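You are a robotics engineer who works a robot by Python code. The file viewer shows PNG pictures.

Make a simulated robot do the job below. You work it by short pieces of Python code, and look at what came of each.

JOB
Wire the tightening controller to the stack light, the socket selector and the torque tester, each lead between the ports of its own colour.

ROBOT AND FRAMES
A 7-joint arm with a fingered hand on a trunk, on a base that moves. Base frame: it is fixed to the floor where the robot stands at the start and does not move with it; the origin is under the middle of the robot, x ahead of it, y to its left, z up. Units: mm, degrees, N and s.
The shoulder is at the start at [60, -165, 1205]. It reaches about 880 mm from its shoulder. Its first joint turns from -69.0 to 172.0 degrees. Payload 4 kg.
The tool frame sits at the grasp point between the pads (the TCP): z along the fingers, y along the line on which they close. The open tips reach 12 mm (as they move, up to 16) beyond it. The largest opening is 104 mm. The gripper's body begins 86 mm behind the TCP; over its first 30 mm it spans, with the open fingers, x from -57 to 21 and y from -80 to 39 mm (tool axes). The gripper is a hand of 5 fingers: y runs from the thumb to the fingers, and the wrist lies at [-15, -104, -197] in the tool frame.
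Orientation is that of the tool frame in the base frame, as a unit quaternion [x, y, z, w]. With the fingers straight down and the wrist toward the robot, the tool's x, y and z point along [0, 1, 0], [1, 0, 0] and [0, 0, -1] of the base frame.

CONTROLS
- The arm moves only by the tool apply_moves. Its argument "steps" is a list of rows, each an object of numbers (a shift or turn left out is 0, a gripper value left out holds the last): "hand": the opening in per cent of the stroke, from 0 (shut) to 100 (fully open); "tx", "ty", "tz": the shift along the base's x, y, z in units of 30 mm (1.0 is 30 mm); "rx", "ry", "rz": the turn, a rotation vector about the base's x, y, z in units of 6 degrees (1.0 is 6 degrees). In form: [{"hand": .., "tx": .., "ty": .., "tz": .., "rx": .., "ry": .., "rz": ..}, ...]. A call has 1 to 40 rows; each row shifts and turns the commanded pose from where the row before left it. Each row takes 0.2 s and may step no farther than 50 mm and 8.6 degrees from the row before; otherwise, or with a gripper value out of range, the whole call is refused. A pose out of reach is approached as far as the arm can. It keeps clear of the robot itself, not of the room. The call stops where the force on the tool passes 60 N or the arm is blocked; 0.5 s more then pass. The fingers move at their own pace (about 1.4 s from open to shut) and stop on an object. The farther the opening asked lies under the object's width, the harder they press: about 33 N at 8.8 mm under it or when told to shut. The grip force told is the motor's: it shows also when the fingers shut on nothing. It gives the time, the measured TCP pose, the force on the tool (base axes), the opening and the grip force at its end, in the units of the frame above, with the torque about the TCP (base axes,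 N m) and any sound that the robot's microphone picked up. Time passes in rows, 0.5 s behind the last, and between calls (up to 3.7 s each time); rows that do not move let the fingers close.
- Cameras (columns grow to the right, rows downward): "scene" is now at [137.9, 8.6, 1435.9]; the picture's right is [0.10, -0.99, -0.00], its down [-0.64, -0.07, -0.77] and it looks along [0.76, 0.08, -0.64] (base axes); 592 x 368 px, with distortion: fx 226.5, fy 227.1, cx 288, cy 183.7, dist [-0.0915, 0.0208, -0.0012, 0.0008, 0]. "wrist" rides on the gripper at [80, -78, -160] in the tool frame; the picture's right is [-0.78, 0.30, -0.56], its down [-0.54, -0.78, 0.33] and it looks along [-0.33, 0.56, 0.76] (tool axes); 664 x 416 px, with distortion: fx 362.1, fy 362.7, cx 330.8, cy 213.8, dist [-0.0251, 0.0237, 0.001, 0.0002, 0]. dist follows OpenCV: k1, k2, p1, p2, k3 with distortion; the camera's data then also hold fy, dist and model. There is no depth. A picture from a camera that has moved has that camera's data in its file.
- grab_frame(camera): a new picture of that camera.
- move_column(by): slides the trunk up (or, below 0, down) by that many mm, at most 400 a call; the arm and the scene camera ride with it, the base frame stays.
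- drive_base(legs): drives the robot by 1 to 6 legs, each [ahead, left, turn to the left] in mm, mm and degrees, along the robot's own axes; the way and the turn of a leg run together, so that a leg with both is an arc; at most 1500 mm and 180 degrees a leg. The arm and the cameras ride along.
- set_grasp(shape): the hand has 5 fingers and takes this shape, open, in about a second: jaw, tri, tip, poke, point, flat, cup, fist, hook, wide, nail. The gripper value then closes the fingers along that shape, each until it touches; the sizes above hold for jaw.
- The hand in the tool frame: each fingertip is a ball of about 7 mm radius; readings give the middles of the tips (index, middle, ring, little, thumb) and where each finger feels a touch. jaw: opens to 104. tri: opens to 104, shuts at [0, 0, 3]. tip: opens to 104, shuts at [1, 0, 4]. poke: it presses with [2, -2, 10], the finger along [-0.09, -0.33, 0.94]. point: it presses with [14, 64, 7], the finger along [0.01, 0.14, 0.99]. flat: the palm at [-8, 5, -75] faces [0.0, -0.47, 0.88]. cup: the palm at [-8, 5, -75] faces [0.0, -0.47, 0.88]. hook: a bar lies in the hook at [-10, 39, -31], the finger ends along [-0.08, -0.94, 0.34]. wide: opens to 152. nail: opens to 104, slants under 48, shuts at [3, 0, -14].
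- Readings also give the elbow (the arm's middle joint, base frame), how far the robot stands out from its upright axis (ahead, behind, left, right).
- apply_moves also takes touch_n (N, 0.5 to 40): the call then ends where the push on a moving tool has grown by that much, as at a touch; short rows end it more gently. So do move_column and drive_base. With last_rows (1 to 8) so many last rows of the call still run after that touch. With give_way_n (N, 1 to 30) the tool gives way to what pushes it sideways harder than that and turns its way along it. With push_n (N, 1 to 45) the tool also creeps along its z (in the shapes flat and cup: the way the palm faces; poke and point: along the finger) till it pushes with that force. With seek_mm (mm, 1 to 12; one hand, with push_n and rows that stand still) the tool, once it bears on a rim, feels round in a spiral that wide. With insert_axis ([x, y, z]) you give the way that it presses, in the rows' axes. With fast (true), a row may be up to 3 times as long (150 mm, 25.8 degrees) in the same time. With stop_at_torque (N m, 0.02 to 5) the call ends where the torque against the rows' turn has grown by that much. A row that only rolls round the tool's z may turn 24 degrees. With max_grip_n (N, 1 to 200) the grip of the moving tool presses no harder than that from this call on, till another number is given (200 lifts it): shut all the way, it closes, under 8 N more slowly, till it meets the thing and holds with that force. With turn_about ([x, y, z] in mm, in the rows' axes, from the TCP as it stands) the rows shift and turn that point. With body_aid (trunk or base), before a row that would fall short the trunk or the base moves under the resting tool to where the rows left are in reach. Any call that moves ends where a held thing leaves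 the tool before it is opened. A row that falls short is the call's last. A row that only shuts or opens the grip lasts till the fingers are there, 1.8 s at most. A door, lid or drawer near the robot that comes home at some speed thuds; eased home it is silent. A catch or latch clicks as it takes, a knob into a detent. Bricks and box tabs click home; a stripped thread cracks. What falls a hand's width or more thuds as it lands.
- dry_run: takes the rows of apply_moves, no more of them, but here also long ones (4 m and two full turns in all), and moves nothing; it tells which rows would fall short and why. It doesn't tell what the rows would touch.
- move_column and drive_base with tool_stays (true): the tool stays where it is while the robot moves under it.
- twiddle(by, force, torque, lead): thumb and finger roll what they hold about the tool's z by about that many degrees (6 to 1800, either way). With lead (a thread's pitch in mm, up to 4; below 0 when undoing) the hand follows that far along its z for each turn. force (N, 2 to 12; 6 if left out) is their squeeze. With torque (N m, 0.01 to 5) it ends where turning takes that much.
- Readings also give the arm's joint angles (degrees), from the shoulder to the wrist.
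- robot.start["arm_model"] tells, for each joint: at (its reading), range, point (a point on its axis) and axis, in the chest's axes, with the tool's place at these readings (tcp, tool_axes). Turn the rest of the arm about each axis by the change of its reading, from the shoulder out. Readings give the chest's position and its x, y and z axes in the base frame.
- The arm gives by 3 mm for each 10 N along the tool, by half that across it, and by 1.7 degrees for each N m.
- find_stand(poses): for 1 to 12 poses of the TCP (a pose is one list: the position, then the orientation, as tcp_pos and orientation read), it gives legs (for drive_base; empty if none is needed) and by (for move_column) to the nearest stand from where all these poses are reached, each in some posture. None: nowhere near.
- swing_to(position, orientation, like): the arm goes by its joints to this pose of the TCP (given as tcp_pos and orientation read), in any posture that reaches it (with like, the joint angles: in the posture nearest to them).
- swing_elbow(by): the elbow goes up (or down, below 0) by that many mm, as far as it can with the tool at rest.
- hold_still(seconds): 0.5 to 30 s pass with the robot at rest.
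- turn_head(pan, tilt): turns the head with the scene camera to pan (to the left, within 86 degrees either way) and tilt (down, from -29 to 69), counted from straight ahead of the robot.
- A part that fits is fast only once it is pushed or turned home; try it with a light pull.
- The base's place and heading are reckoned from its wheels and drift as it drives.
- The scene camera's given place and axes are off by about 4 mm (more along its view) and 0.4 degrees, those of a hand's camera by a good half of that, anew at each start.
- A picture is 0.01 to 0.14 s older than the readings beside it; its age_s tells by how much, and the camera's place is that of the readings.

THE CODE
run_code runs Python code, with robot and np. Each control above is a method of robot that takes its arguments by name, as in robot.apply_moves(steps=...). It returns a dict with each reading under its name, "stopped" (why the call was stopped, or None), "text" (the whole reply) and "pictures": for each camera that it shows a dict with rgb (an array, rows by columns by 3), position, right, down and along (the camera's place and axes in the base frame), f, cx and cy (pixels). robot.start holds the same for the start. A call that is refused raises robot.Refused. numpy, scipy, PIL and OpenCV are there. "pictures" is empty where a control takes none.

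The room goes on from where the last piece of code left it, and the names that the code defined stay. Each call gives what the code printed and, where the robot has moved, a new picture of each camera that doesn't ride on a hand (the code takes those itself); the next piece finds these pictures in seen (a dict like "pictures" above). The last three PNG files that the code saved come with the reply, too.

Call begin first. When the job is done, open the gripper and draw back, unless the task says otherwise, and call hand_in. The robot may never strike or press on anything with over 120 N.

Request:
begin()

```text
The code runs in /workdir/runs/start0.
time_s: 0.0
tcp_pos: [242.3, 198.3, 1241.1]
orientation: [0.707, 0.707, 0.0, -0.001]
contact_force: [-0.1, -1.1, 0.0]
ft_torque: [-0.01, -0.01, -0.02]
width: 103.8
grasp_force: 0.0
shape: jaw
fingertips: [[6.3, 57.9, 3.3], [-10.7, 59.4, 3.7], [-28.1, 59.7, -0.8], [-43.8, 57.0, -19.2], [0.0, -58.9, 1.5]]
joint angles: [136.5, -7.9, -71.4, 106.7, -75.7, 103.5, -62.2]
elbow: [285.2, -102.3, 1451.8]
trunk travel left (down, up): [-700.0, 210.0]
robot x, y, heading: [-1.6, 3.1, 0.3]
stands out: [368.0, 240.0, 240.0, 240.0]
chest position: [1.0, -0.5, 1205.6]
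chest axes: [[1.0, 0.0, -0.0015], [0.0, 1.0, 0.0002], [0.0015, -0.0002, 1.0]]
head pan, tilt: [5.9, 39.7]
at 0 s; pictures: scene
```

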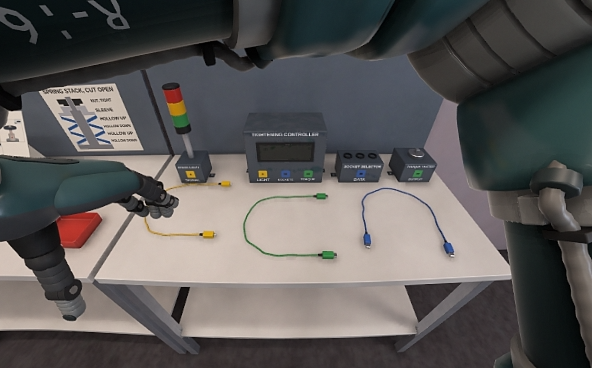

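```python
import json, os
from PIL import Image
print({k:(v if k!='pictures' else None) for k,v in robot.start.items()})
for c,p in robot.start['pictures'].items():
    print(c,{k:v for k,v in p.items() if k!='rgb'})
r=robot.grab_frame(camera='scene')
print(r.keys())
p=r['pictures']['scene']
Image.fromarray(p['rgb']).crop((130,70,510,300)).resize((1520,920),Image.BICUBIC).save('s.png')
r=robot.grab_frame(camera='wrist')
p=r['pictures']['wrist']
print({k:v for k,v in p.items() if k!='rgb'})
Image.fromarray(p['rgb']).resize((1328,832),Image.BICUBIC).save('w.png')
print(os.listdir('.'))
```

```text
{'stopped': None, 'text': 'time_s: 0.0\ntcp_pos: [242.3, 198.3, 1241.1]\norientation: [0.707, 0.707, 0.0, -0.001]\ncontact_force: [-0.1, -1.1, 0.0]\nft_torque: [-0.01, -0.01, -0.02]\nwidth: 103.8\ngrasp_force: 0.0\nshape: jaw\nfingertips: [[6.3, 57.9, 3.3], [-10.7, 59.4, 3.7], [-28.1, 59.7, -0.8], [-43.8, 57.0, -19.2], [0.0, -58.9, 1.5]]\njoint angles: [136.5, -7.9, -71.4, 106.7, -75.7, 103.5, -62.2]\nelbow: [285.2, -102.3, 1451.8]\ntrunk travel left (down, up): [-700.0, 210.0]\nrobot x, y, heading: [-1.6, 3.1, 0.3]\nstands out: [368.0, 240.0, 240.0, 240.0]\nchest position: [1.0, -0.5, 1205.6]\nchest axes: [[1.0, 0.0, -0.0015], [0.0, 1.0, 0.0002], [0.0015, -0.0002, 1.0]]\nhead pan, tilt: [5.9, 39.7]', 'time_s': 0.0, 'tcp_pos': [242.3, 198.3, 1241.1], 'orientation': [0.707, 0.707, 0.0, -0.001], 'contact_force': [-0.1, -1.1, 0.0], 'ft_torque': [-0.01, -0.01, -0.02], 'width': 103.8, 'grasp_force': 0.0, 'shape': 'jaw', 'fingertips': [[6.3, 57.9, 3.3], [-10.7, 59.4, 3.7], [-28.1, 59.7, -0.8], [-43.8, 57.0, -19.2], [0.0, -58.9, 1.5]], 'joint angles': [136.5, -7.9, -71.4, 106.7, -75.7, 103.5, -62.2], 'elbow': [285.2, -102.3, 1451.8], 'trunk travel left (down, up)': [-700.0, 210.0], 'robot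 x, y, heading': [-1.6, 3.1, 0.3], 'stands out': [368.0, 240.0, 240.0, 240.0], 'chest position': [1.0, -0.5, 1205.6], 'chest axes': [[1.0, 0.0, -0.0015], [0.0, 1.0, 0.0002], [0.0015, -0.0002, 1.0]], 'head pan, tilt': [5.9, 39.7], 'pictures': None, 'arm_model': {'at': [136.46, -7.9, -71.4, 106.72, -75.73, 103.5, -62.17], 'range': [[-66.0, 170.0], [-23.0, 147.0], [-147.0, 147.0], [2.0, 144.0], [-164.0, 164.0], [-115.0, 115.0], [-172.0, 172.0]], 'point': [[58.2, -94.8, 0.0], [58.2, -164.8, 0.0], [127.7, -150.8, 73.4], [283.4, -99.3, 247.0], [243.0, -3.2, 252.5], [133.5, 183.8, 233.5], [166.6, 183.9, 189.6]], 'axis': [[0.0, -1.0, 0.0002], [0.7259, -0.0001, -0.6878], [0.6813, 0.1375, 0.719], [-0.6579, -0.3159, 0.6837], [-0.5035, 0.8596, -0.0874], [-0.705, -0.4672, -0.5336], [0.6032, 0.0008, -0.7976]], 'slides': [False, False, False, False, False, False, False], 'tcp': [238.2, 199.0, 36.5], 'tool_axes': [[-0.0007, 1.0, 0.0004], [1.0, 0.0007, 0.0017], [0.0017, 0.0004, -1.0]]}}
scene {'position': array([ 137.9,    8.6, 1435.9]), 'right': array([ 1.034e-01, -9.946e-01, -3.000e-04]), 'down': array([-0.6363, -0.0659, -0.7686]), 'along': array([ 0.7645,  0.0797, -0.6397]), 'f': 226.5, 'cx': 288.0, 'cy': 183.7, 'fy': 227.1, 'dist': array([-0.0915,  0.0208, -0.0012,  0.0008,  0.    ]), 'model': 'radial', 'age_s': 0.045}
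wrist {'position': array([ 163.4,  278.3, 1400.5]), 'right': array([ 0.297 , -0.7761,  0.5563]), 'down': array([-0.7766, -0.5353, -0.3321]), 'along': array([ 0.5556, -0.3333, -0.7617]), 'f': 362.1, 'cx': 330.8, 'cy': 213.8, 'fy': 362.7, 'dist': array([-0.0251,  0.0237,  0.001 ,  0.0002,  0.    ]), 'model': 'radial', 'age_s': 0.03}
dict_keys(['stopped', 'text', 'taken', 'pictures'])
{'position': array([ 163.4,  278.3, 1400.5]), 'right': array([ 0.297 , -0.7761,  0.5563]), 'down': array([-0.7766, -0.5353, -0.3321]), 'along': array([ 0.5556, -0.3333, -0.7617]), 'f': 362.1, 'cx': 330.8, 'cy': 213.8, 'fy': 362.7, 'dist': array([-0.0251,  0.0237,  0.001 ,  0.0002,  0.    ]), 'model': 'radial', 'age_s': 0.03}
['now.json', '.link', '.new', '.mark', 's.png', 'w.png', '.shown', 'printed.txt', 'pics']
at 0 s; pictures: s.png, w.png
```

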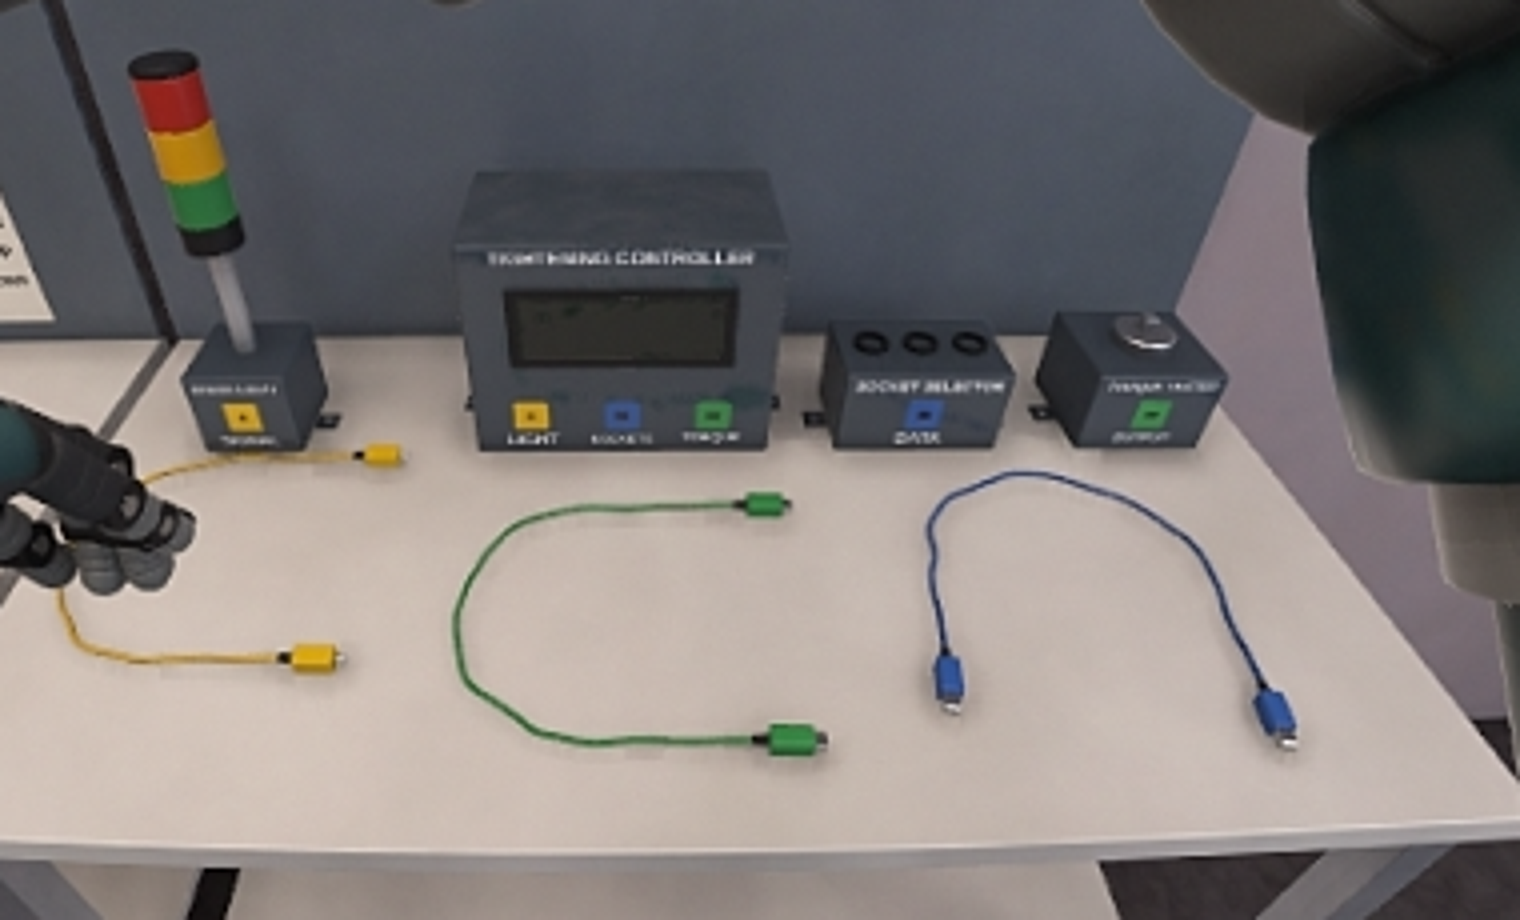

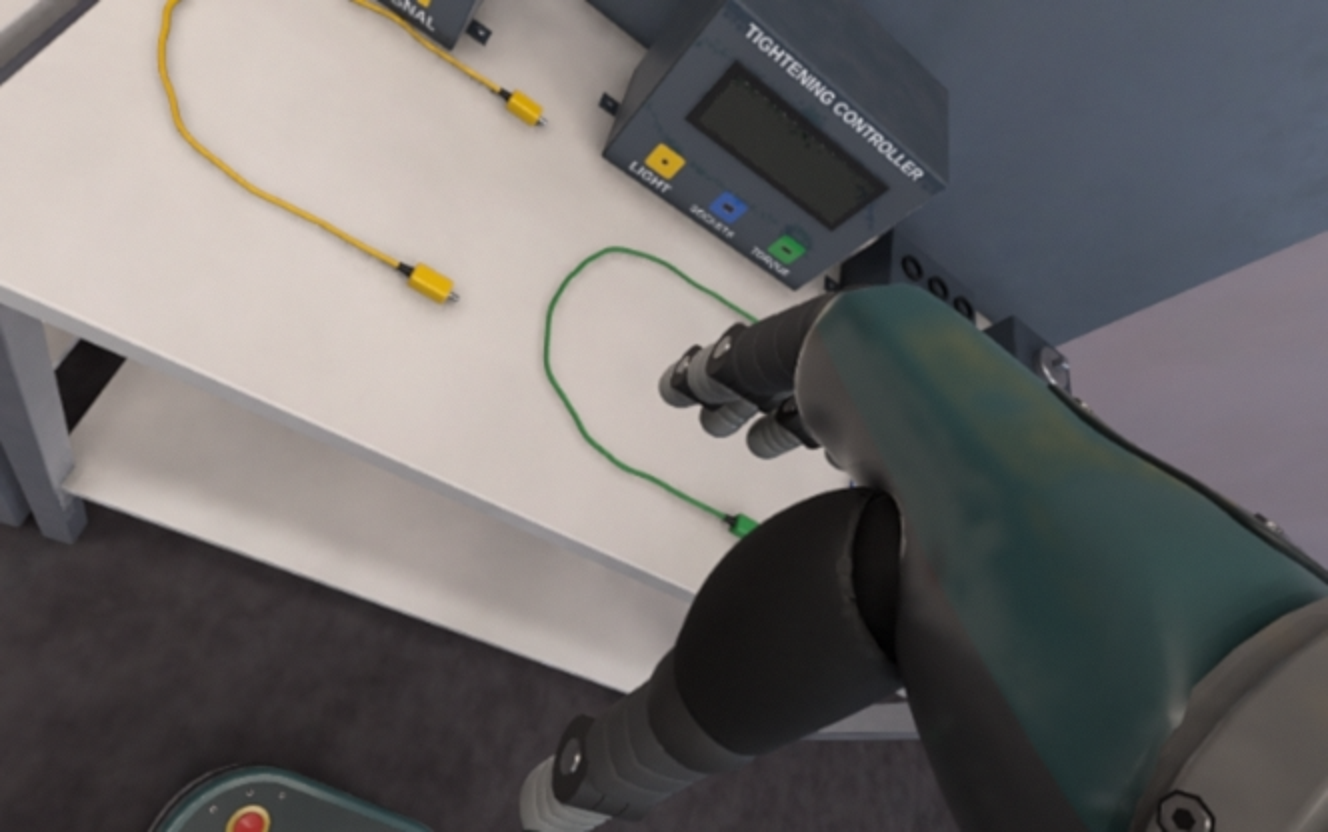

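```python
import cv2
from scipy.spatial.transform import Rotation as Rot
np.set_printoptions(precision=2,suppress=True,linewidth=150)
def K(p): return np.array([[p['f'],0,p['cx']],[0,p.get('fy',p['f']),p['cy']],[0,0,1.]])
def Rc(p):
    M=np.array([p['right'],p['down'],p['along']],float).T
    u,s,vt=np.linalg.svd(M); return u@vt
def ray(p,uv):
    n=cv2.undistortPointsIter(np.array([[uv]],float),K(p),np.array(p['dist'],float),None,None,(3,100,1e-9))[0,0]
    d=Rc(p)@np.array([n[0],n[1],1.]); return np.array(p['position'],float),d/np.linalg.norm(d)
def proj(p,X):
    X=np.atleast_2d(np.array(X,float)); Xc=(X-p['position'])@Rc(p)
    return cv2.projectPoints(Xc,np.zeros(3),np.zeros(3),K(p),np.array(p['dist'],float))[0][:,0]
def onplane(p,uv,val,ax=2):
    o,d=ray(p,uv); return o+d*(val-o[ax])/d[ax]
def tri(obs):
    A=np.zeros((3,3));b=np.zeros(3);rs=[]
    for p,uv in obs:
        o,d=ray(p,uv);M=np.eye(3)-np.outer(d,d);A+=M;b+=M@o;rs.append((o,M))
    X=np.linalg.solve(A,b); return X,[round(float(np.linalg.norm(M@(X-o))),1) for o,M in rs]
def grab(c): return robot.grab_frame(camera=c)['pictures'][c]
def save(p,name,box=None,sc=2):
    im=Image.fromarray(p['rgb'])
    if box is not None: im=im.crop(tuple(int(v) for v in box))
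    im.resize((int(im.width*sc),int(im.height*sc)),Image.BICUBIC).save(name)
S0=grab('scene');W0=grab('wrist')
def s2(u,v): return ((u+.5)/4-.5+130,(v+.5)/4-.5+70)
def w2(u,v): return ((u+.5)/2-.5,(v+.5)/2-.5)
for n,a,b in [('portY',(531,416),(664,161)),('portB',(622,416),(728,207)),('portG',(713,416),(786,250)),('y1',(382,455),(524,108)),('y2',(314,659),(431,283)),('cornL',(478,450),(603,155)),('cornR',(768,450),(794,289)),('gboot',(760,740),(730,519))]:
    print(n,tri([(S0,s2(*a)),(W0,w2(*b))]))
```

```text
portY (array([801.  , 174.57, 920.2 ]), [1.3, 1.3])
portB (array([808.43,  89.31, 922.  ]), [0.6, 0.6])
portG (array([816.3 ,   4.58, 922.79]), [0.6, 0.6])
y1 (array([769.87, 316.49, 884.98]), [2.2, 2.2])
y2 (array([527.48, 291.66, 888.23]), [2.0, 2.0])
cornL (array([790.54, 227.21, 883.46]), [1.0, 1.0])
cornR (array([836.38, -51.72, 871.31]), [0.3, 0.3])
gboot (array([492.42, -41.46, 893.32]), [0.7, 0.7])
at 0 s; pictures: none, as the robot has not moved
```

```python
for n,a,z in [('pL',(242,417),921),('pY',(531,416),921),('pB',(622,416),921),('pG',(713,416),921),('pS',(924,415),921),('pT',(1151,414),921),
 ('y1',(382,455),886),('y2',(314,659),886),('g1',(765,504),886),('g2',(792,740),886),('b1',(948,678),886),('b2',(1275,712),886),
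 ('edgeL',(0,843),878),('edgeM',(700,851),878),('edgeR',(1510,815),878),('back',(400,336),878),('back2',(1020,336),878),('cl',(478,450),878),('cr',(768,450),878),('sl',(833,447),878),('sr',(996,447),878),('tl',(1077,447),878),('tr',(1197,447),878),('ll',(207,451),878),('lr',(308,451),878)]:
    print(n,onplane(S0,s2(*a),z))
def L(pts):
    P=np.array([onplane(S0,s2(*a),880) for a in pts]);return np.linalg.norm(np.diff(P,axis=0),axis=1).sum()
print(L([(735,505),(600,508),(540,515),(495,545),(462,600),(458,650),(470,685),(535,733),(590,743),(755,740)]))
print(L([(945,650),(932,580),(930,525),(945,498),(1015,472),(1060,478),(1130,503),(1195,545),(1230,620),(1262,685)]))
print(L([(355,456),(250,457),(190,467),(145,485),(80,540),(60,600),(80,645),(140,660),(280,657)]))
```

```text
pL [772.58 450.74 921.  ]
pY [802.02 174.68 921.  ]
pB [810.77  89.57 921.  ]
pG [819.59   4.59 921.  ]
pS [ 842.18 -194.93  921.  ]
pT [ 867.9  -419.38  921.  ]
y1 [772.05 316.9  886.  ]
y2 [531.5  293.38 886.  ]
g1 [741.   -46.72 886.  ]
g2 [500.1 -64.4 886. ]
b1 [ 563.51 -181.74  886.  ]
b2 [ 551.15 -422.38  886.  ]
edgeL [363.04 454.67 878.  ]
edgeM [416.99  -4.91 878.  ]
edgeR [ 481.23 -563.51  878.  ]
back [992.2  368.91 878.  ]
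back2 [1068.52 -348.01  878.  ]
cl [798.48 229.69 878.  ]
cr [827.56 -50.99 878.  ]
sl [ 838.76 -114.57  878.  ]
sr [ 855.48 -276.58  878.  ]
tl [ 863.99 -359.16  878.  ]
tr [ 876.92 -484.91  878.  ]
ll [768.85 499.08 878.  ]
lr [779.54 396.8  878.  ]
600.8053025018239
592.7221306054377
585.7809362031556
at 0 s; pictures: none, as the robot has not moved
```

```python
for sh in ['tri','nail','tip']:
    r=robot.set_grasp(shape=sh); print(sh,r['width'],r['fingertips'])
    for h in [40,20,0]:
        r=robot.apply_moves(steps=[{'hand':h}]); print(h,r['width'],r['fingertips'])
        if h==20: save(grab('wrist'),f'w_{sh}.png',sc=1.5)
    r=robot.apply_moves(steps=[{'hand':100}])
print(r['text'])
print(r.keys())
```

```text
tri 102.2 [[7.9, 58.1, 2.7], [-9.2, 59.5, 3.7], [-25.8, -7.5, -51.1], [-36.6, -8.9, -54.8], [0.0, -58.9, 1.5]]
40 40.7 [[7.7, 28.2, 4.1], [-8.6, 27.8, 4.3], [-24.7, -7.4, -56.0], [-36.3, -8.0, -62.1], [0.1, -28.3, 2.7]]
20 21.1 [[8.1, 13.4, 3.8], [-9.3, 15.8, 2.8], [-24.7, -7.4, -56.0], [-37.6, -8.2, -62.0], [-0.4, -13.7, 1.3]]
0 0.1 [[7.9, 1.7, 3.7], [-8.2, 3.0, 3.2], [-24.7, -7.4, -56.0], [-36.0, -8.2, -62.7], [0.1, -5.3, 1.0]]
nail 102.1 [[0.0, 57.0, 2.9], [-9.2, -3.4, -44.9], [-24.7, -6.8, -55.2], [-35.8, -7.8, -61.3], [-0.7, -59.1, 1.9]]
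40 41.7 [[1.0, 27.9, -13.9], [-9.3, -2.9, -46.7], [-24.7, -6.8, -55.2], [-35.8, -7.8, -61.3], [1.6, -27.8, -14.6]]
20 20.9 [[3.6, 17.8, -14.0], [-9.1, -4.0, -47.1], [-24.7, -6.8, -55.2], [-35.8, -7.8, -61.3], [3.5, -17.6, -15.4]]
0 0.1 [[4.0, 4.5, -12.6], [-9.1, -4.0, -47.1], [-24.7, -6.8, -55.2], [-35.8, -7.8, -61.3], [1.9, -7.0, -14.0]]
tip 98.8 [[0.2, 57.7, 2.5], [-9.1, -4.0, -47.1], [-24.7, -6.8, -55.2], [-35.8, -7.8, -61.3], [-0.2, -60.0, 1.5]]
40 39.3 [[-0.3, 27.8, 3.6], [-9.1, -4.0, -47.1], [-24.7, -6.8, -55.2], [-35.8, -7.8, -61.3], [0.0, -28.8, 3.2]]
20 15.6 [[-0.3, 15.4, 4.2], [-8.2, -4.1, -47.0], [-25.6, -6.4, -55.5], [-36.8, -8.1, -62.7], [-0.2, -16.2, 2.8]]
0 0.0 [[1.8, 2.5, 4.7], [-8.9, -4.4, -48.7], [-25.5, -7.0, -56.7], [-35.9, -8.6, -64.2], [-1.4, -4.8, 1.9]]
time_s: 24.4
tcp_pos: [240.8, 197.5, 1239.8]
orientation: [0.707, 0.707, 0.0, -0.001]
contact_force: [-0.2, -0.6, 0.3]
mean force: [0.24, 0.23, 0.15]
ft_torque: [0.04, 0.03, -0.02]
width: 101.8
grasp_force: 0.1
shape: tip
fingertips: [[-0.1, 56.7, 3.2], [-8.8, -3.9, -47.2], [-24.9, -7.0, -56.0], [-36.4, -8.4, -62.4], [0.7, -58.8, 2.4]]
joint angles: [136.5, -8.0, -71.3, 106.8, -75.6, 103.5, -62.0]
elbow: [282.8, -97.2, 1453.0]
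joints allow a turn about the tool's z of: [60.0, -110.0]
trunk travel left (down, up): [-700.0, 210.0]
robot x, y, heading: [-1.6, 3.1, 0.3]
stands out: [368.0, 240.0, 240.0, 240.0]
chest position: [1.0, -0.5, 1205.6]
chest axes: [[1.0, 0.0, -0.0015], [0.0, 1.0, 0.0002], [0.0015, -0.0002, 1.0]]
head pan, tilt: [5.9, 39.7]
dict_keys(['stopped', 'text', 'time_s', 'tcp_pos', 'orientation', 'contact_force', 'mean force', 'ft_torque', 'width', 'grasp_force', 'shape', 'fingertips', 'joint angles', 'elbow', "joints allow a turn about the tool's z of", 'trunk travel left (down, up)', 'robot x, y, heading', 'stands out', 'chest position', 'chest axes', 'head pan, tilt', 'pictures'])
at 24 s; pictures: scene, w_tri.png, w_nail.png, w_tip.png
```

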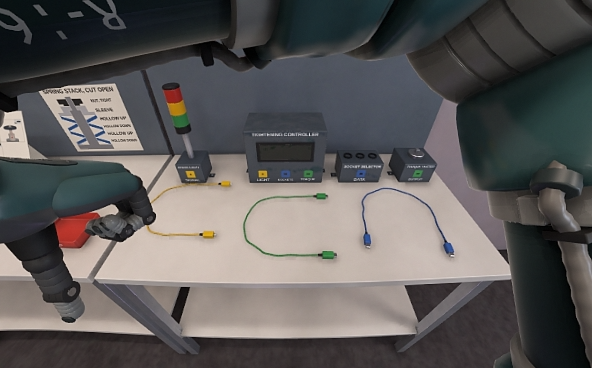

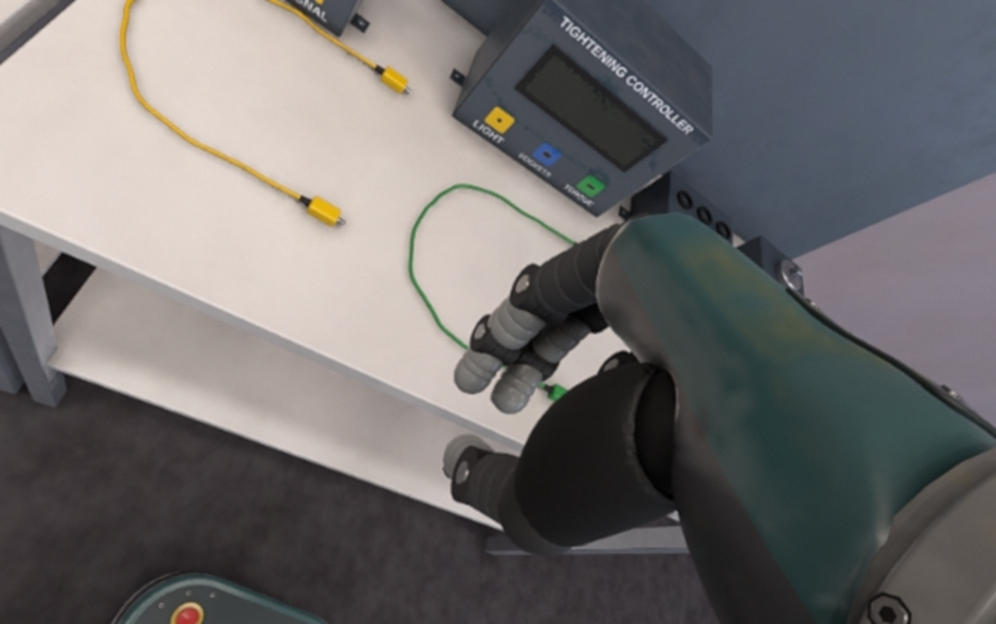

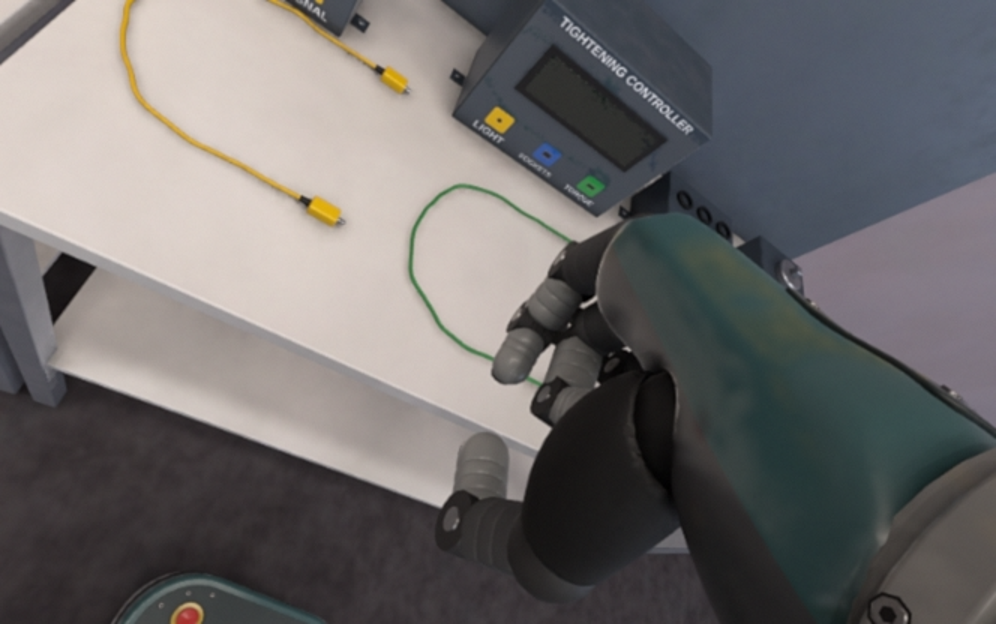

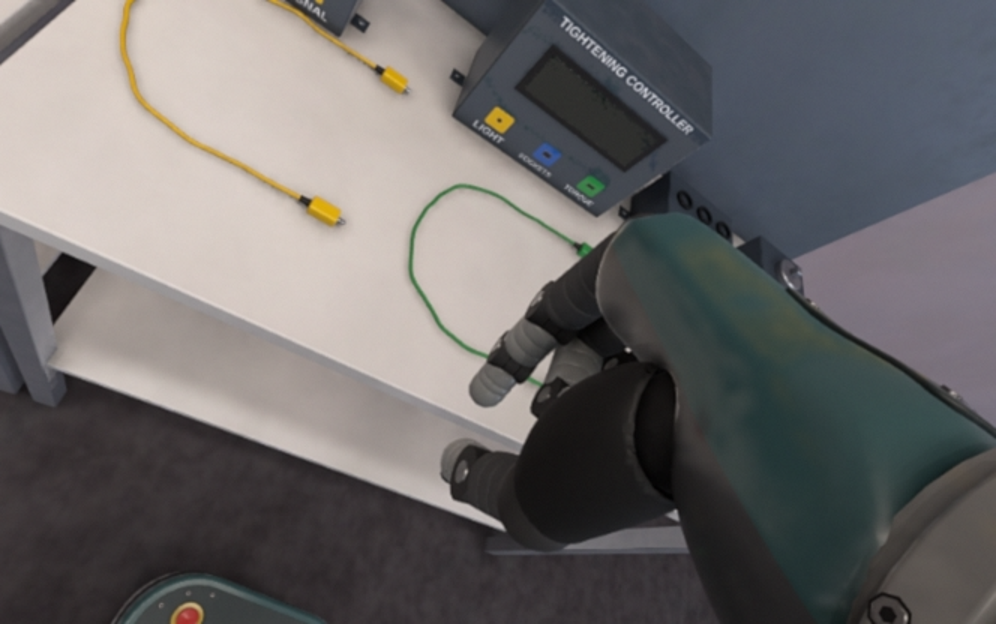

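```python
AM=robot.start['arm_model']
Q0=np.array(AM['at']);PT=np.array(AM['point']);AX=np.array(AM['axis']);AX/=np.linalg.norm(AX,axis=1)[:,None];RNG=np.array(AM['range'])
T0=np.array(AM['tcp']);R0=Rot.from_matrix(np.array(AM['tool_axes']).T).as_matrix()
def fk(q):
    R=np.eye(3);t=np.zeros(3);pts=[]
    for i in range(7):
        pts.append(R@PT[i]+t)
        Ri=Rot.from_rotvec(AX[i]*np.radians(q[i]-Q0[i])).as_matrix()
        t=R@(PT[i]-Ri@PT[i])+t;R=R@Ri
    return R@T0+t,R@R0,np.array(pts)
last=r
def upd(r):
    global last
    if 'tcp_pos' in r: last=r
    return r
def P(): return np.array(last['tcp_pos'],float)
def Rt(): return Rot.from_quat(last['orientation']).as_matrix()
def chest(): return np.array(last['chest position']),np.array(last['chest axes']).T
from scipy.optimize import least_squares
def ik(p,R,q0,c=None,Rch=None,w=0.02):
    if c is None: c,Rch=chest()
    pl=Rch.T@(np.array(p)-c);Rl=Rch.T@R
    q0=np.clip(np.array(q0,float),RNG[:,0]+1.1,RNG[:,1]-1.1)
    def f(q):
        t,Rq,_=fk(q); return np.r_[t-pl,200*Rot.from_matrix(Rq@Rl.T).as_rotvec(),w*(q-q0)]
    s=least_squares(f,q0,bounds=(RNG[:,0]+1,RNG[:,1]-1))
    pts=fk(s.x)[2]@Rch.T+c
    return s.x,np.linalg.norm(s.fun[:6]),pts
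UP=np.array([0,0,1.])
def dirv(psi): return np.array([np.cos(np.radians(psi)),np.sin(np.radians(psi)),0])
def ori(psi,th,roll=0):
    a=dirv(psi);t=np.radians(th)
    x=a*np.cos(t)+UP*np.sin(t);z=a*np.sin(t)-UP*np.cos(t)
    return Rot.from_rotvec(a*np.radians(roll)).as_matrix()@np.array([x,np.cross(z,x),z]).T
def quat(R): return Rot.from_matrix(R).as_quat().tolist()
def rows(p0,R0_,p1,R1,step=30,ang=6,n=None):
    d=np.array(p1,float)-p0;rv=np.degrees(Rot.from_matrix(R1@R0_.T).as_rotvec())
    if n is None: n=int(max(1,np.ceil(np.linalg.norm(d)/step),np.ceil(np.linalg.norm(rv)/ang)))
    return [dict(tx=d[0]/n/30,ty=d[1]/n/30,tz=d[2]/n/30,rx=rv[0]/n/6,ry=rv[1]/n/6,rz=rv[2]/n/6) for _ in range(n)]
def brief(r=None):
    r=r or last
    R=Rot.from_quat(r['orientation']).as_matrix()
    y=R[:,1];psi=np.degrees(np.arctan2(y[0],-y[1]));th=np.degrees(np.arctan2(R[2,0],-R[2,2]))
    print('tcp',r['tcp_pos'],'psi %.1f th %.1f roll %.1f'%(psi,th,-np.degrees(np.arcsin(y[2]))),'F',r.get('mean force',r['contact_force']),'w',r['width'],'g',r['grasp_force'],'q',r['joint angles'],'el',r['elbow'],'stop',r['stopped'])
    known=('time_s','tcp_pos','orientation','contact_force','mean force','ft_torque','width','grasp_force','shape','fingertips','joint angles','elbow','joints allow','trunk travel','robot x','stands out','chest','head pan')
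    for l in r['text'].split('\n'):
        if not l.startswith(known): print('   >',l)
def dry(p,R): 
    return robot.dry_run(steps=rows(P(),Rt(),p,R,step=45,ang=8))['text']
def go(p=None,R=None,step=30,ang=6,quiet=False,**kw):
    p=P() if p is None else p;R=Rt() if R is None else R
    st=rows(P(),Rt(),p,R,step,ang)
    for i in range(0,len(st),40):
        r=upd(robot.apply_moves(steps=st[i:i+40],**kw))
        if r['stopped']: break
    if not quiet: brief(r)
    return r
print(ori(90,0))
t,Rq,pts=fk(last['joint angles']);c,Rch=chest();print(Rch@t+c,P())
print(onplane(S0,s2(455,245),799,0),onplane(S0,s2(790,245),828,0),onplane(S0,s2(165,65),815,0),onplane(S0,s2(830,372),838,0),onplane(S0,s2(1225,375),877,0))
print(dry([480,100,1050],ori(90,0)))
print(dry([520,100,1000],ori(6,40)))
print(ik([520,100,1000],ori(6,40),last['joint angles']))
```

```text
[[ 0.  1.  0.]
 [ 1. -0.  0.]
 [ 0.  0. -1.]]
[ 237.81  198.56 1241.35] [ 240.8  197.5 1239.8]
[ 799.    225.34 1095.79] [ 828.    -49.05 1095.21] [ 815.    448.21 1234.75] [838.   -99.63 965.87] [ 877.   -477.99  965.17]
every row is in reach
fingertips at the last pose, as now bent (base frame): [[537.0, 101.0, 1049.0], [476.0, 92.0, 1099.0], [473.0, 76.0, 1108.0], [472.0, 65.0, 1114.0], [421.0, 101.0, 1049.0]]
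every row is in reach
fingertips at the last pose, as now bent (base frame): [[528.0, 45.0, 999.0], [483.0, 102.0, 1031.0], [465.0, 103.0, 1028.0], [452.0, 103.0, 1025.0], [515.0, 160.0, 1000.0]]
(array([ 104.61,   -8.23, -114.42,   94.65, -108.  ,  105.3 ,   17.8 ]), np.float64(0.014470276882595312), array([[  59.2 ,  -95.3 , 1205.49],
       [  59.19, -165.3 , 1205.48],
       [ 156.92, -150.73, 1230.99],
       [ 384.4 ,  -98.66, 1281.74],
       [ 393.25,   -3.51, 1239.72],
       [ 371.68,  189.37, 1141.47],
       [ 403.18,  159.46, 1107.76]]))
at 24 s; pictures: scene
```

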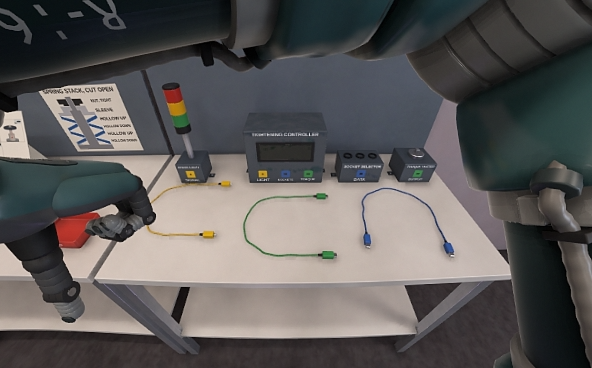

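```python
Rs=Rot.from_quat(robot.start['orientation']).as_matrix()
CAMP=Rs.T@(W0['position']-np.array(robot.start['tcp_pos']));CAMR=Rs.T@Rc(W0)
print(CAMP,CAMR)
def look(X,R,uv=(220,170),d=200):
    n=np.array([(uv[0]-330.8)/362.1,(uv[1]-213.8)/362.7,1]);n/=np.linalg.norm(n)
    return np.array(X,float)-R@(CAMP+CAMR@n*d)
r=upd(robot.apply_moves(steps=[{'hand':40}]))
R=ori(120,0);p=look([500,-64,886],R,d=230);print(p,dry(p,R))
go([400,60,1100],ori(100,0));go(p,R)
W1=grab('wrist');save(W1,'w.png')
u=proj(W1,[500,-64,886])[0];print(u);save(W1,'c.png',(u[0]-80,u[1]-60,u[0]+80,u[1]+60),7)
```

```text
[  80.23  -79.13 -159.17] [[-0.78 -0.54 -0.33]
 [ 0.3  -0.78  0.56]
 [-0.56  0.33  0.76]]
[ 499.18 -148.91  921.49] every row is in reach
fingertips at the last pose, as now bent (base frame): [[521.0, -135.0, 919.0], [500.0, -158.0, 970.0], [505.0, -173.0, 978.0], [510.0, -183.0, 985.0], [475.0, -162.0, 920.0]]
tcp [401.4, 60.5, 1100.8] psi 100.0 th 0.1 roll -0.2 F [1.0, 0.5, 0.3] w 39.4 g 0.0 q [119.3, 23.7, -97.2, 129.0, -103.5, 80.7, -81.6] el [340.9, -284.3, 1355.8] stop None
tcp [498.6, -149.0, 924.2] psi 120.0 th 0.1 roll 0.1 F [-1.1, 0.2, 0.6] w 39.4 g 0.1 q [99.2, 61.5, -118.3, 119.5, -122.6, 39.8, -136.2] el [234.6, -452.6, 1233.1] stop None
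[221.08 171.27]
at 31 s; pictures: scene, w.png, c.png
```

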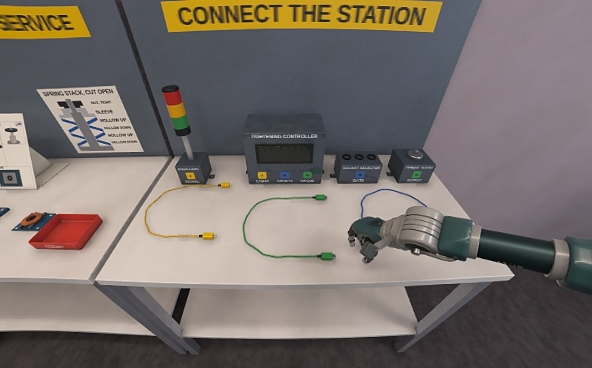

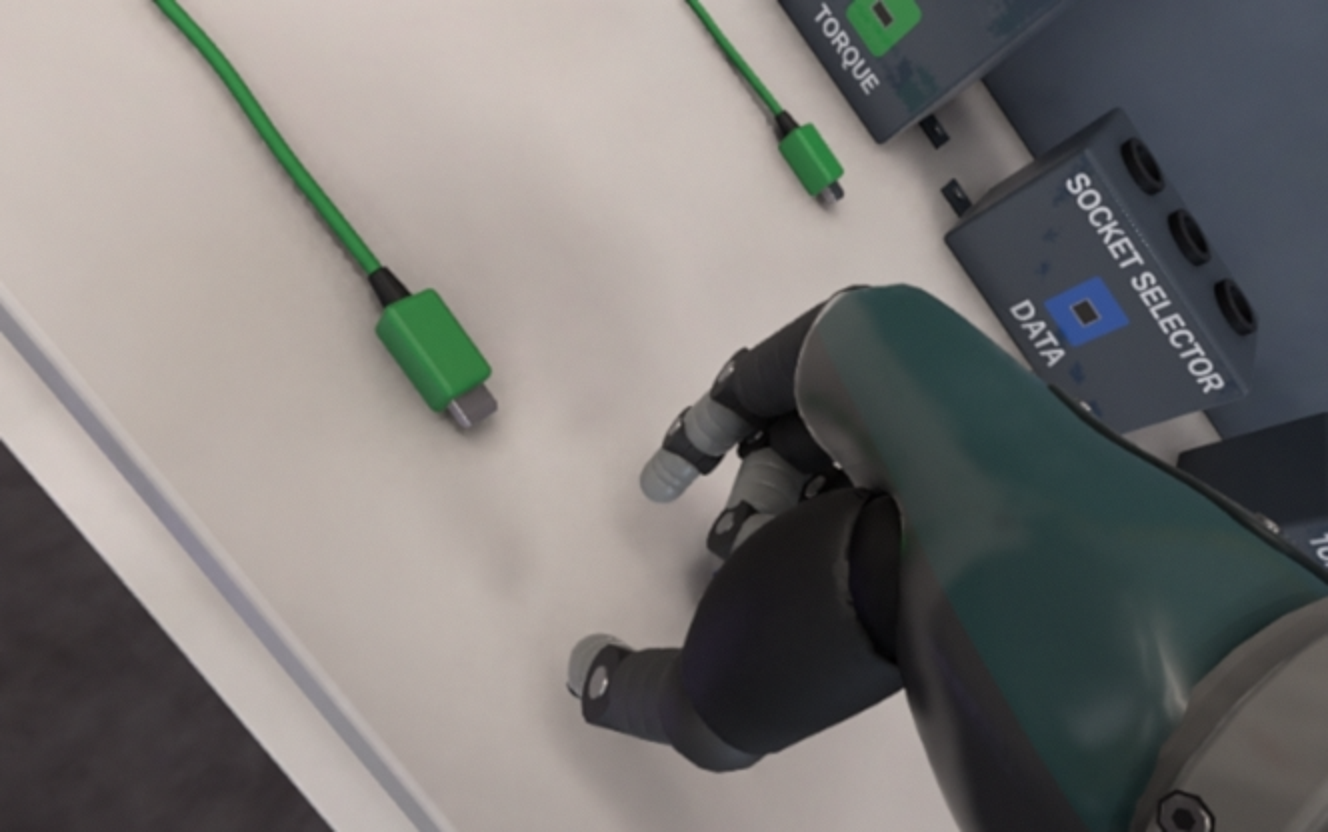

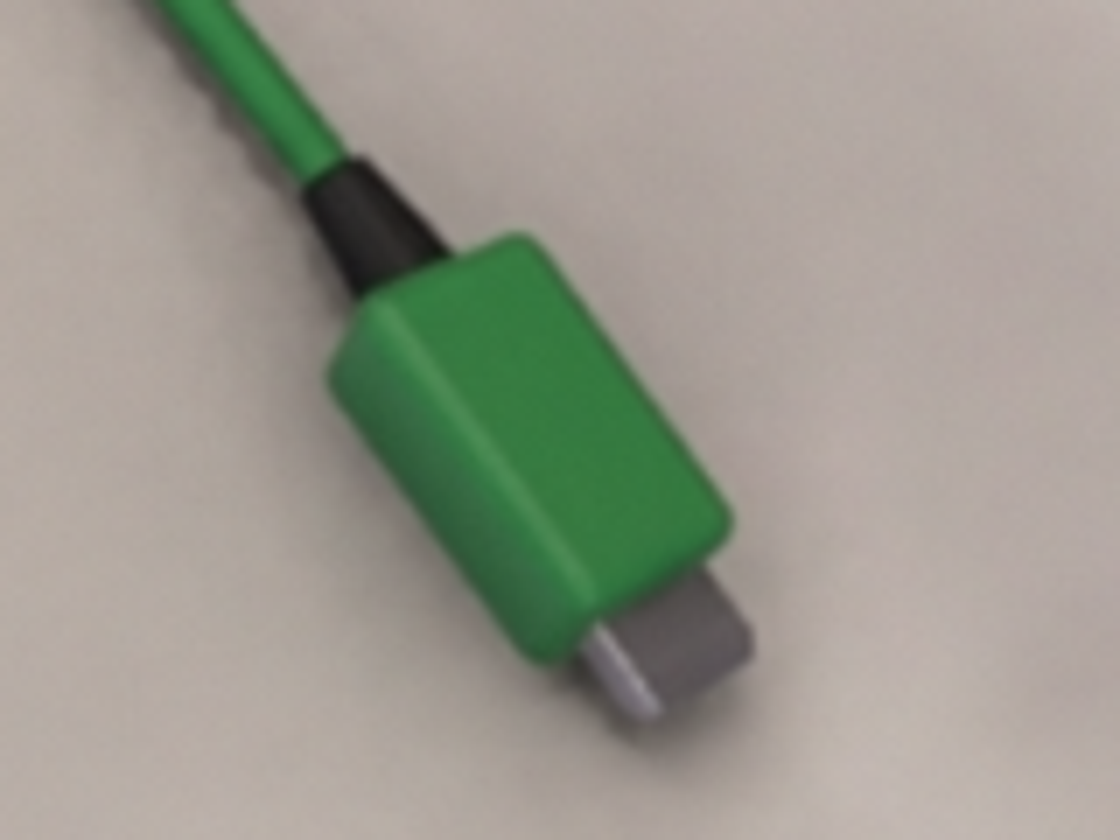

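```python
def crop(p,X,name='c.png',hw=80,hh=60,sc=7):
    u=np.round(proj(p,X)[0]);box=(u[0]-hw,u[1]-hh,u[0]+hw,u[1]+hh);save(p,name,box,sc)
    print(name,'box',box[:2],'sc',sc)
    return lambda a,b:((a+.5)/sc-.5+box[0],(b+.5)/sc-.5+box[1])
go(P()+[0,0,50])
R=ori(100,0);p=look([563,-182,886],R,uv=(200,170),d=235);print(p)
go(p+[0,0,40],R);go(p,R)
W2=grab('wrist');save(W2,'w.png');c2=crop(W2,[563,-182,886])
```

```text
tcp [497.2, -148.0, 972.8] psi 120.0 th 0.2 roll -0.0 F [-0.8, -0.1, -0.3] w 39.4 g 0.2 q [106.1, 63.0, -115.6, 121.6, -112.4, 45.2, -141.4] el [226.5, -461.2, 1242.3] stop None
[ 537.73 -270.22  929.26]
tcp [538.6, -271.6, 970.7] psi 100.0 th -0.1 roll 0.1 F [-1.5, 0.2, -0.4] w 39.4 g 0.1 q [107.1, 71.8, -116.5, 112.4, -112.8, 47.8, -139.4] el [182.1, -483.9, 1232.2] stop None
tcp [539.5, -269.7, 928.4] psi 100.0 th -0.1 roll 0.1 F [1.4, 0.1, 0.1] w 39.4 g 0.0 q [101.5, 70.5, -117.6, 111.2, -119.2, 43.2, -135.0] el [189.9, -480.3, 1222.9] stop None
c.png box (np.float64(121.0), np.float64(114.0)) sc 7
at 35 s; pictures: scene, w.png, c.png
```

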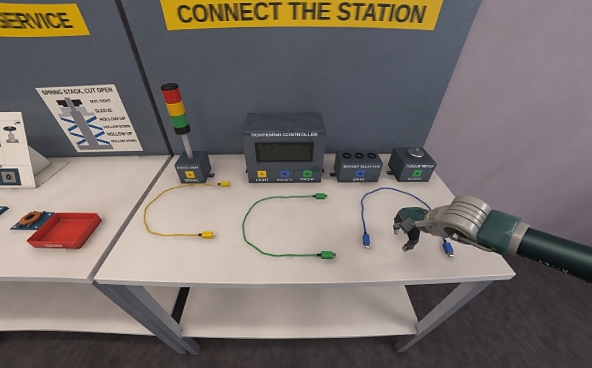

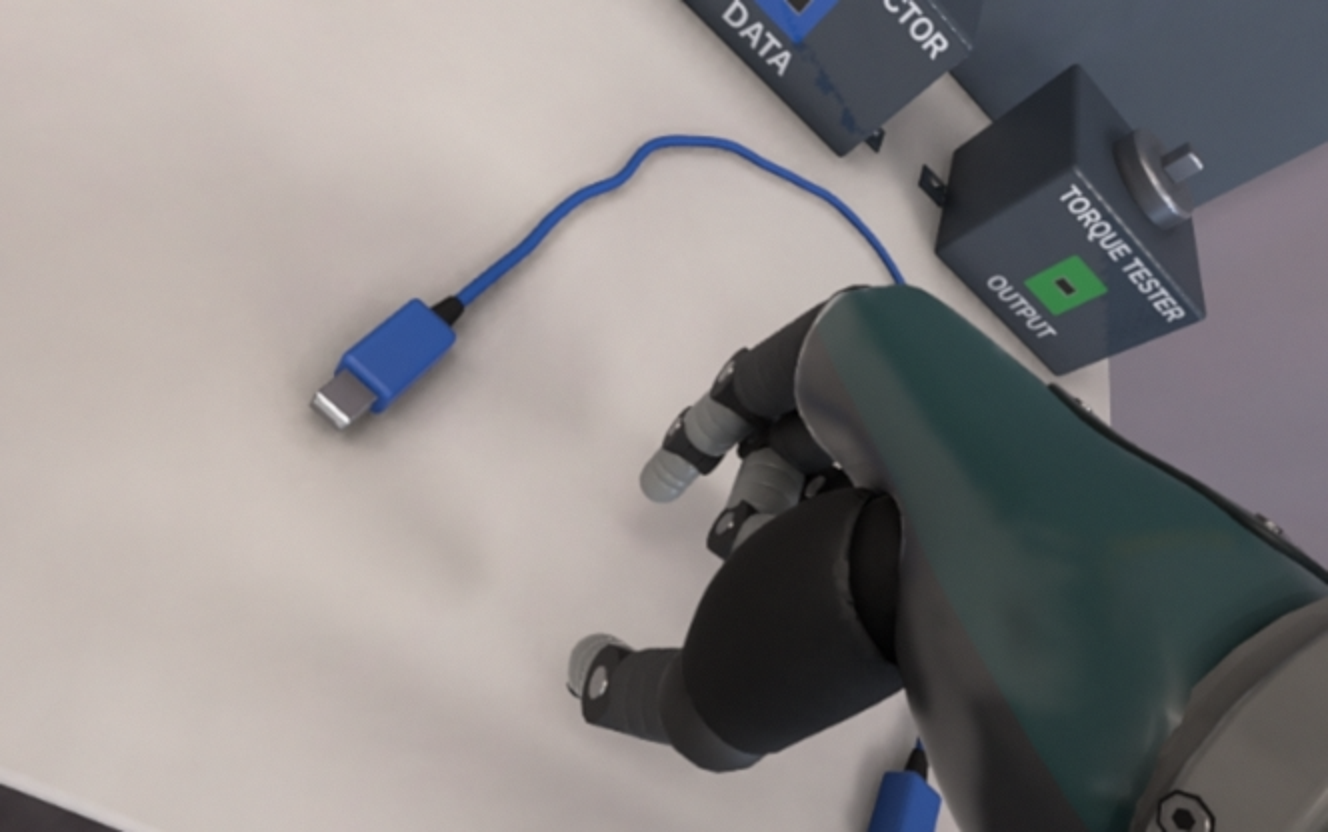

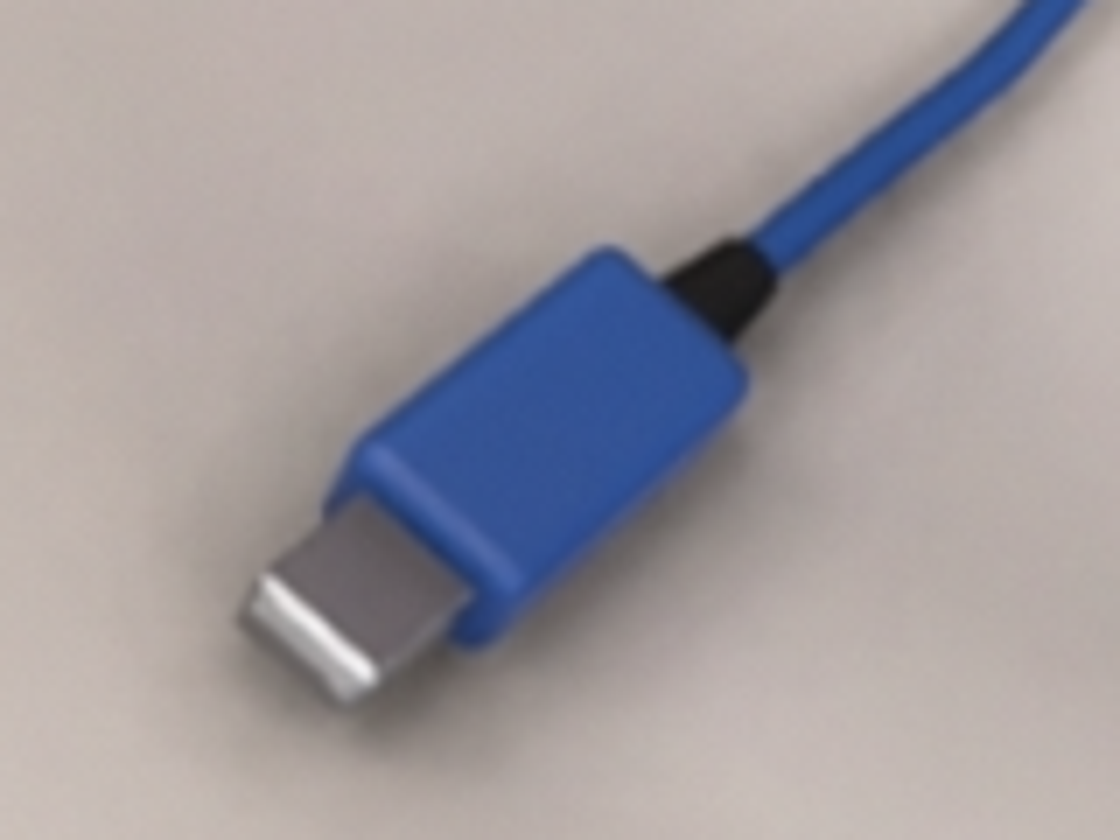

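```python
go(P()+[0,0,100])
for th in (35,45):
  for dz in (0,100):
    for dy in (-350,-250,-150,-50,50):
        q,e,pts=ik([680,dy,921],ori(0,th),[95,40,-100,80,-100,60,0],c=np.array([0,0,1205.+dz]),Rch=np.eye(3))
        print(th,dz,dy,q.round(),round(e,1),'elbow',pts[3].round(),'wrist',pts[5].round())
```

```text
tcp [537.5, -268.0, 1027.6] psi 100.0 th -0.2 roll 0.0 F [-0.7, -0.8, -0.7] w 39.4 g 0.0 q [111.3, 72.5, -111.6, 113.2, -106.2, 55.1, -143.2] el [174.5, -483.4, 1245.1] stop None
35 0 -350 [  98.   44. -126.   83. -134.   70.  -19.] 0.0 elbow [ 313. -390. 1227.] wrist [ 555. -246. 1074.]
35 0 -250 [  98.   33. -126.   85. -129.   77.  -11.] 0.0 elbow [ 351. -336. 1233.] wrist [ 555. -146. 1074.]
35 0 -150 [  97.   20. -124.   81. -124.   83.   -6.] 0.0 elbow [ 383. -265. 1232.] wrist [ 555.  -46. 1074.]
35 0 -50 [  95.    6. -123.   72. -118.   87.   -5.] 0.0 elbow [ 398. -183. 1222.] wrist [ 555.   54. 1074.]
35 0 50 [  91.  -10. -121.   55. -114.   90.   -8.] 0.0 elbow [ 391.  -91. 1200.] wrist [ 555.  154. 1074.]
35 100 -350 [  86.   38. -128.   73. -138.   62.  -11.] 0.0 elbow [ 333. -363. 1274.] wrist [ 555. -246. 1074.]
35 100 -250 [  86.   28. -128.   75. -134.   71.   -5.] 0.0 elbow [ 364. -310. 1273.] wrist [ 555. -146. 1074.]
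35 100 -150 [  85.   16. -127.   71. -129.   77.   -2.] 0.0 elbow [ 388. -241. 1266.] wrist [ 555.  -46. 1074.]
35 100 -50 [  83.    2. -126.   61. -124.   81.   -2.] 0.0 elbow [ 395. -159. 1252.] wrist [ 555.   54. 1074.]
35 100 50 [  78.  -15. -124.   40. -120.   83.   -8.] 0.0 elbow [ 373.  -63. 1224.] wrist [ 555.  154. 1074.]
45 0 -350 [  95.   47. -125.   88. -146.   70.   -7.] 0.0 elbow [ 303. -402. 1214.] wrist [ 530. -246. 1050.]
45 0 -250 [  95.   35. -126.   90. -141.   78.    1.] 0.0 elbow [ 347. -345. 1221.] wrist [ 530. -146. 1050.]
45 0 -150 [  95.   21. -126.   86. -134.   84.    6.] 0.0 elbow [ 381. -271. 1223.] wrist [ 530.  -46. 1050.]
45 0 -50 [  94.    6. -125.   77. -127.   88.    7.] 0.0 elbow [ 398. -186. 1216.] wrist [ 530.   54. 1050.]
45 0 50 [  90.   -9. -124.   60. -122.   90.    4.] 0.0 elbow [ 391.  -94. 1197.] wrist [ 530.  154. 1050.]
45 100 -350 [  83.   40. -127.   77. -152.   63.    3.] 0.0 elbow [ 324. -373. 1260.] wrist [ 530. -246. 1050.]
45 100 -250 [  84.   29. -128.   78. -146.   73.    7.] 0.0 elbow [ 359. -317. 1260.] wrist [ 530. -146. 1050.]
45 100 -150 [  83.   16. -128.   75. -139.   79.   10.] 0.0 elbow [ 385. -245. 1255.] wrist [ 530.  -46. 1050.]
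45 100 -50 [  82.    2. -128.   65. -132.   82.   10.] 0.0 elbow [ 393. -161. 1244.] wrist [ 530.   54. 1050.]
45 100 50 [  77.  -14. -128.   46. -127.   83.    5.] 0.0 elbow [ 373.  -68. 1220.] wrist [ 530.  154. 1050.]
at 36 s; pictures: scene
```

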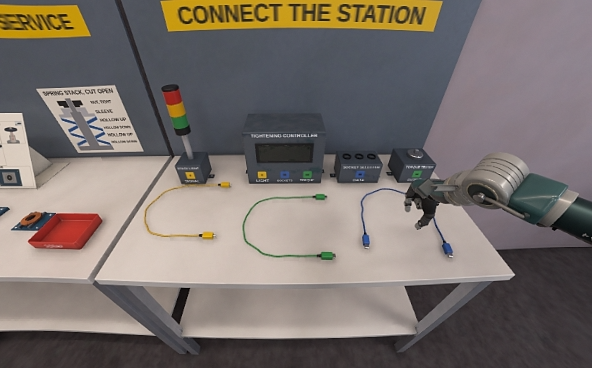

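```python
PSI=5.9;U=dirv(PSI);V=dirv(PSI+90)
def uvz(X): return np.array([np.dot(X,U),np.dot(X,V),X[2]])
def xyz(u,v,z): return u*U+v*V+z*UP
def base_to(u,v,head=PSI):
    x,y,h=last['robot x, y, heading'];d=xyz(u,v,0)-[x,y,0]
    r=upd(robot.drive_base(legs=[[float(d@dirv(h)),float(d@dirv(h+90)),0.]]+([[0,0,float(head-h)]] if abs(head-h)>1 else [])))
    print('base',r['robot x, y, heading'],uvz(np.r_[r['robot x, y, heading'][:2],0]),r['stopped']);return r
go([480,-250,1050],ori(60,15))
go([520,-250,1020],ori(0,40))
base_to(80,150);brief()
```

```text
tcp [480.5, -250.8, 1050.3] psi 59.9 th 15.1 roll -0.1 F [-0.3, 0.0, 0.0] w 39.4 g 0.0 q [111.1, 78.1, -106.7, 131.3, -120.9, 73.7, -87.0] el [144.7, -493.5, 1235.3] stop None
tcp [520.3, -249.7, 1018.9] psi 0.3 th 40.0 roll 0.0 F [-0.1, -0.3, 0.5] w 39.4 g 0.0 q [99.8, 55.5, -110.1, 128.9, -137.6, 105.9, -4.9] el [266.3, -437.2, 1236.3] stop None
base [63.9, 153.4, 5.7] [ 79.33 146.02   0.  ] None
tcp [607.7, -42.6, 1019.8] psi 6.1 th 40.1 roll 0.1 F [0.5, -0.5, 0.2] w 39.4 g 0.0 q [99.8, 55.5, -110.2, 128.8, -137.6, 105.7, -5.1] el [372.7, -249.4, 1235.0] stop None
at 43 s; pictures: scene
```

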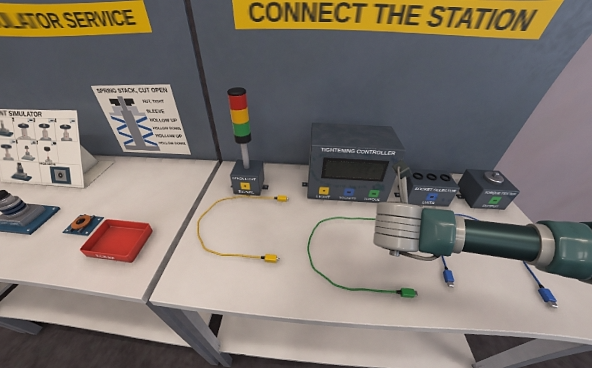

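```python
go(xyz(720,-10,950),ori(PSI,45))
W3=grab('wrist');save(W3,'w.png');c3=crop(W3,[810.8,89.6,921],hw=150,hh=110,sc=4)
print(proj(W3,[[802,174.7,921],[810.8,89.6,921],[819.6,4.6,921]]))
```

```text
tcp [714.9, 64.1, 950.3] psi 5.8 th 44.5 roll 0.1 F [0.9, -0.5, -0.6] w 39.4 g 0.0 q [88.6, 30.9, -109.5, 99.5, -143.0, 99.0, 0.3] el [461.1, -132.7, 1191.5] stop None
c.png box (np.float64(34.0), np.float64(182.0)) sc 4
[[ 98.55 439.28]
 [183.61 291.74]
 [239.93 193.74]]
at 45 s; pictures: scene, w.png, c.png
```

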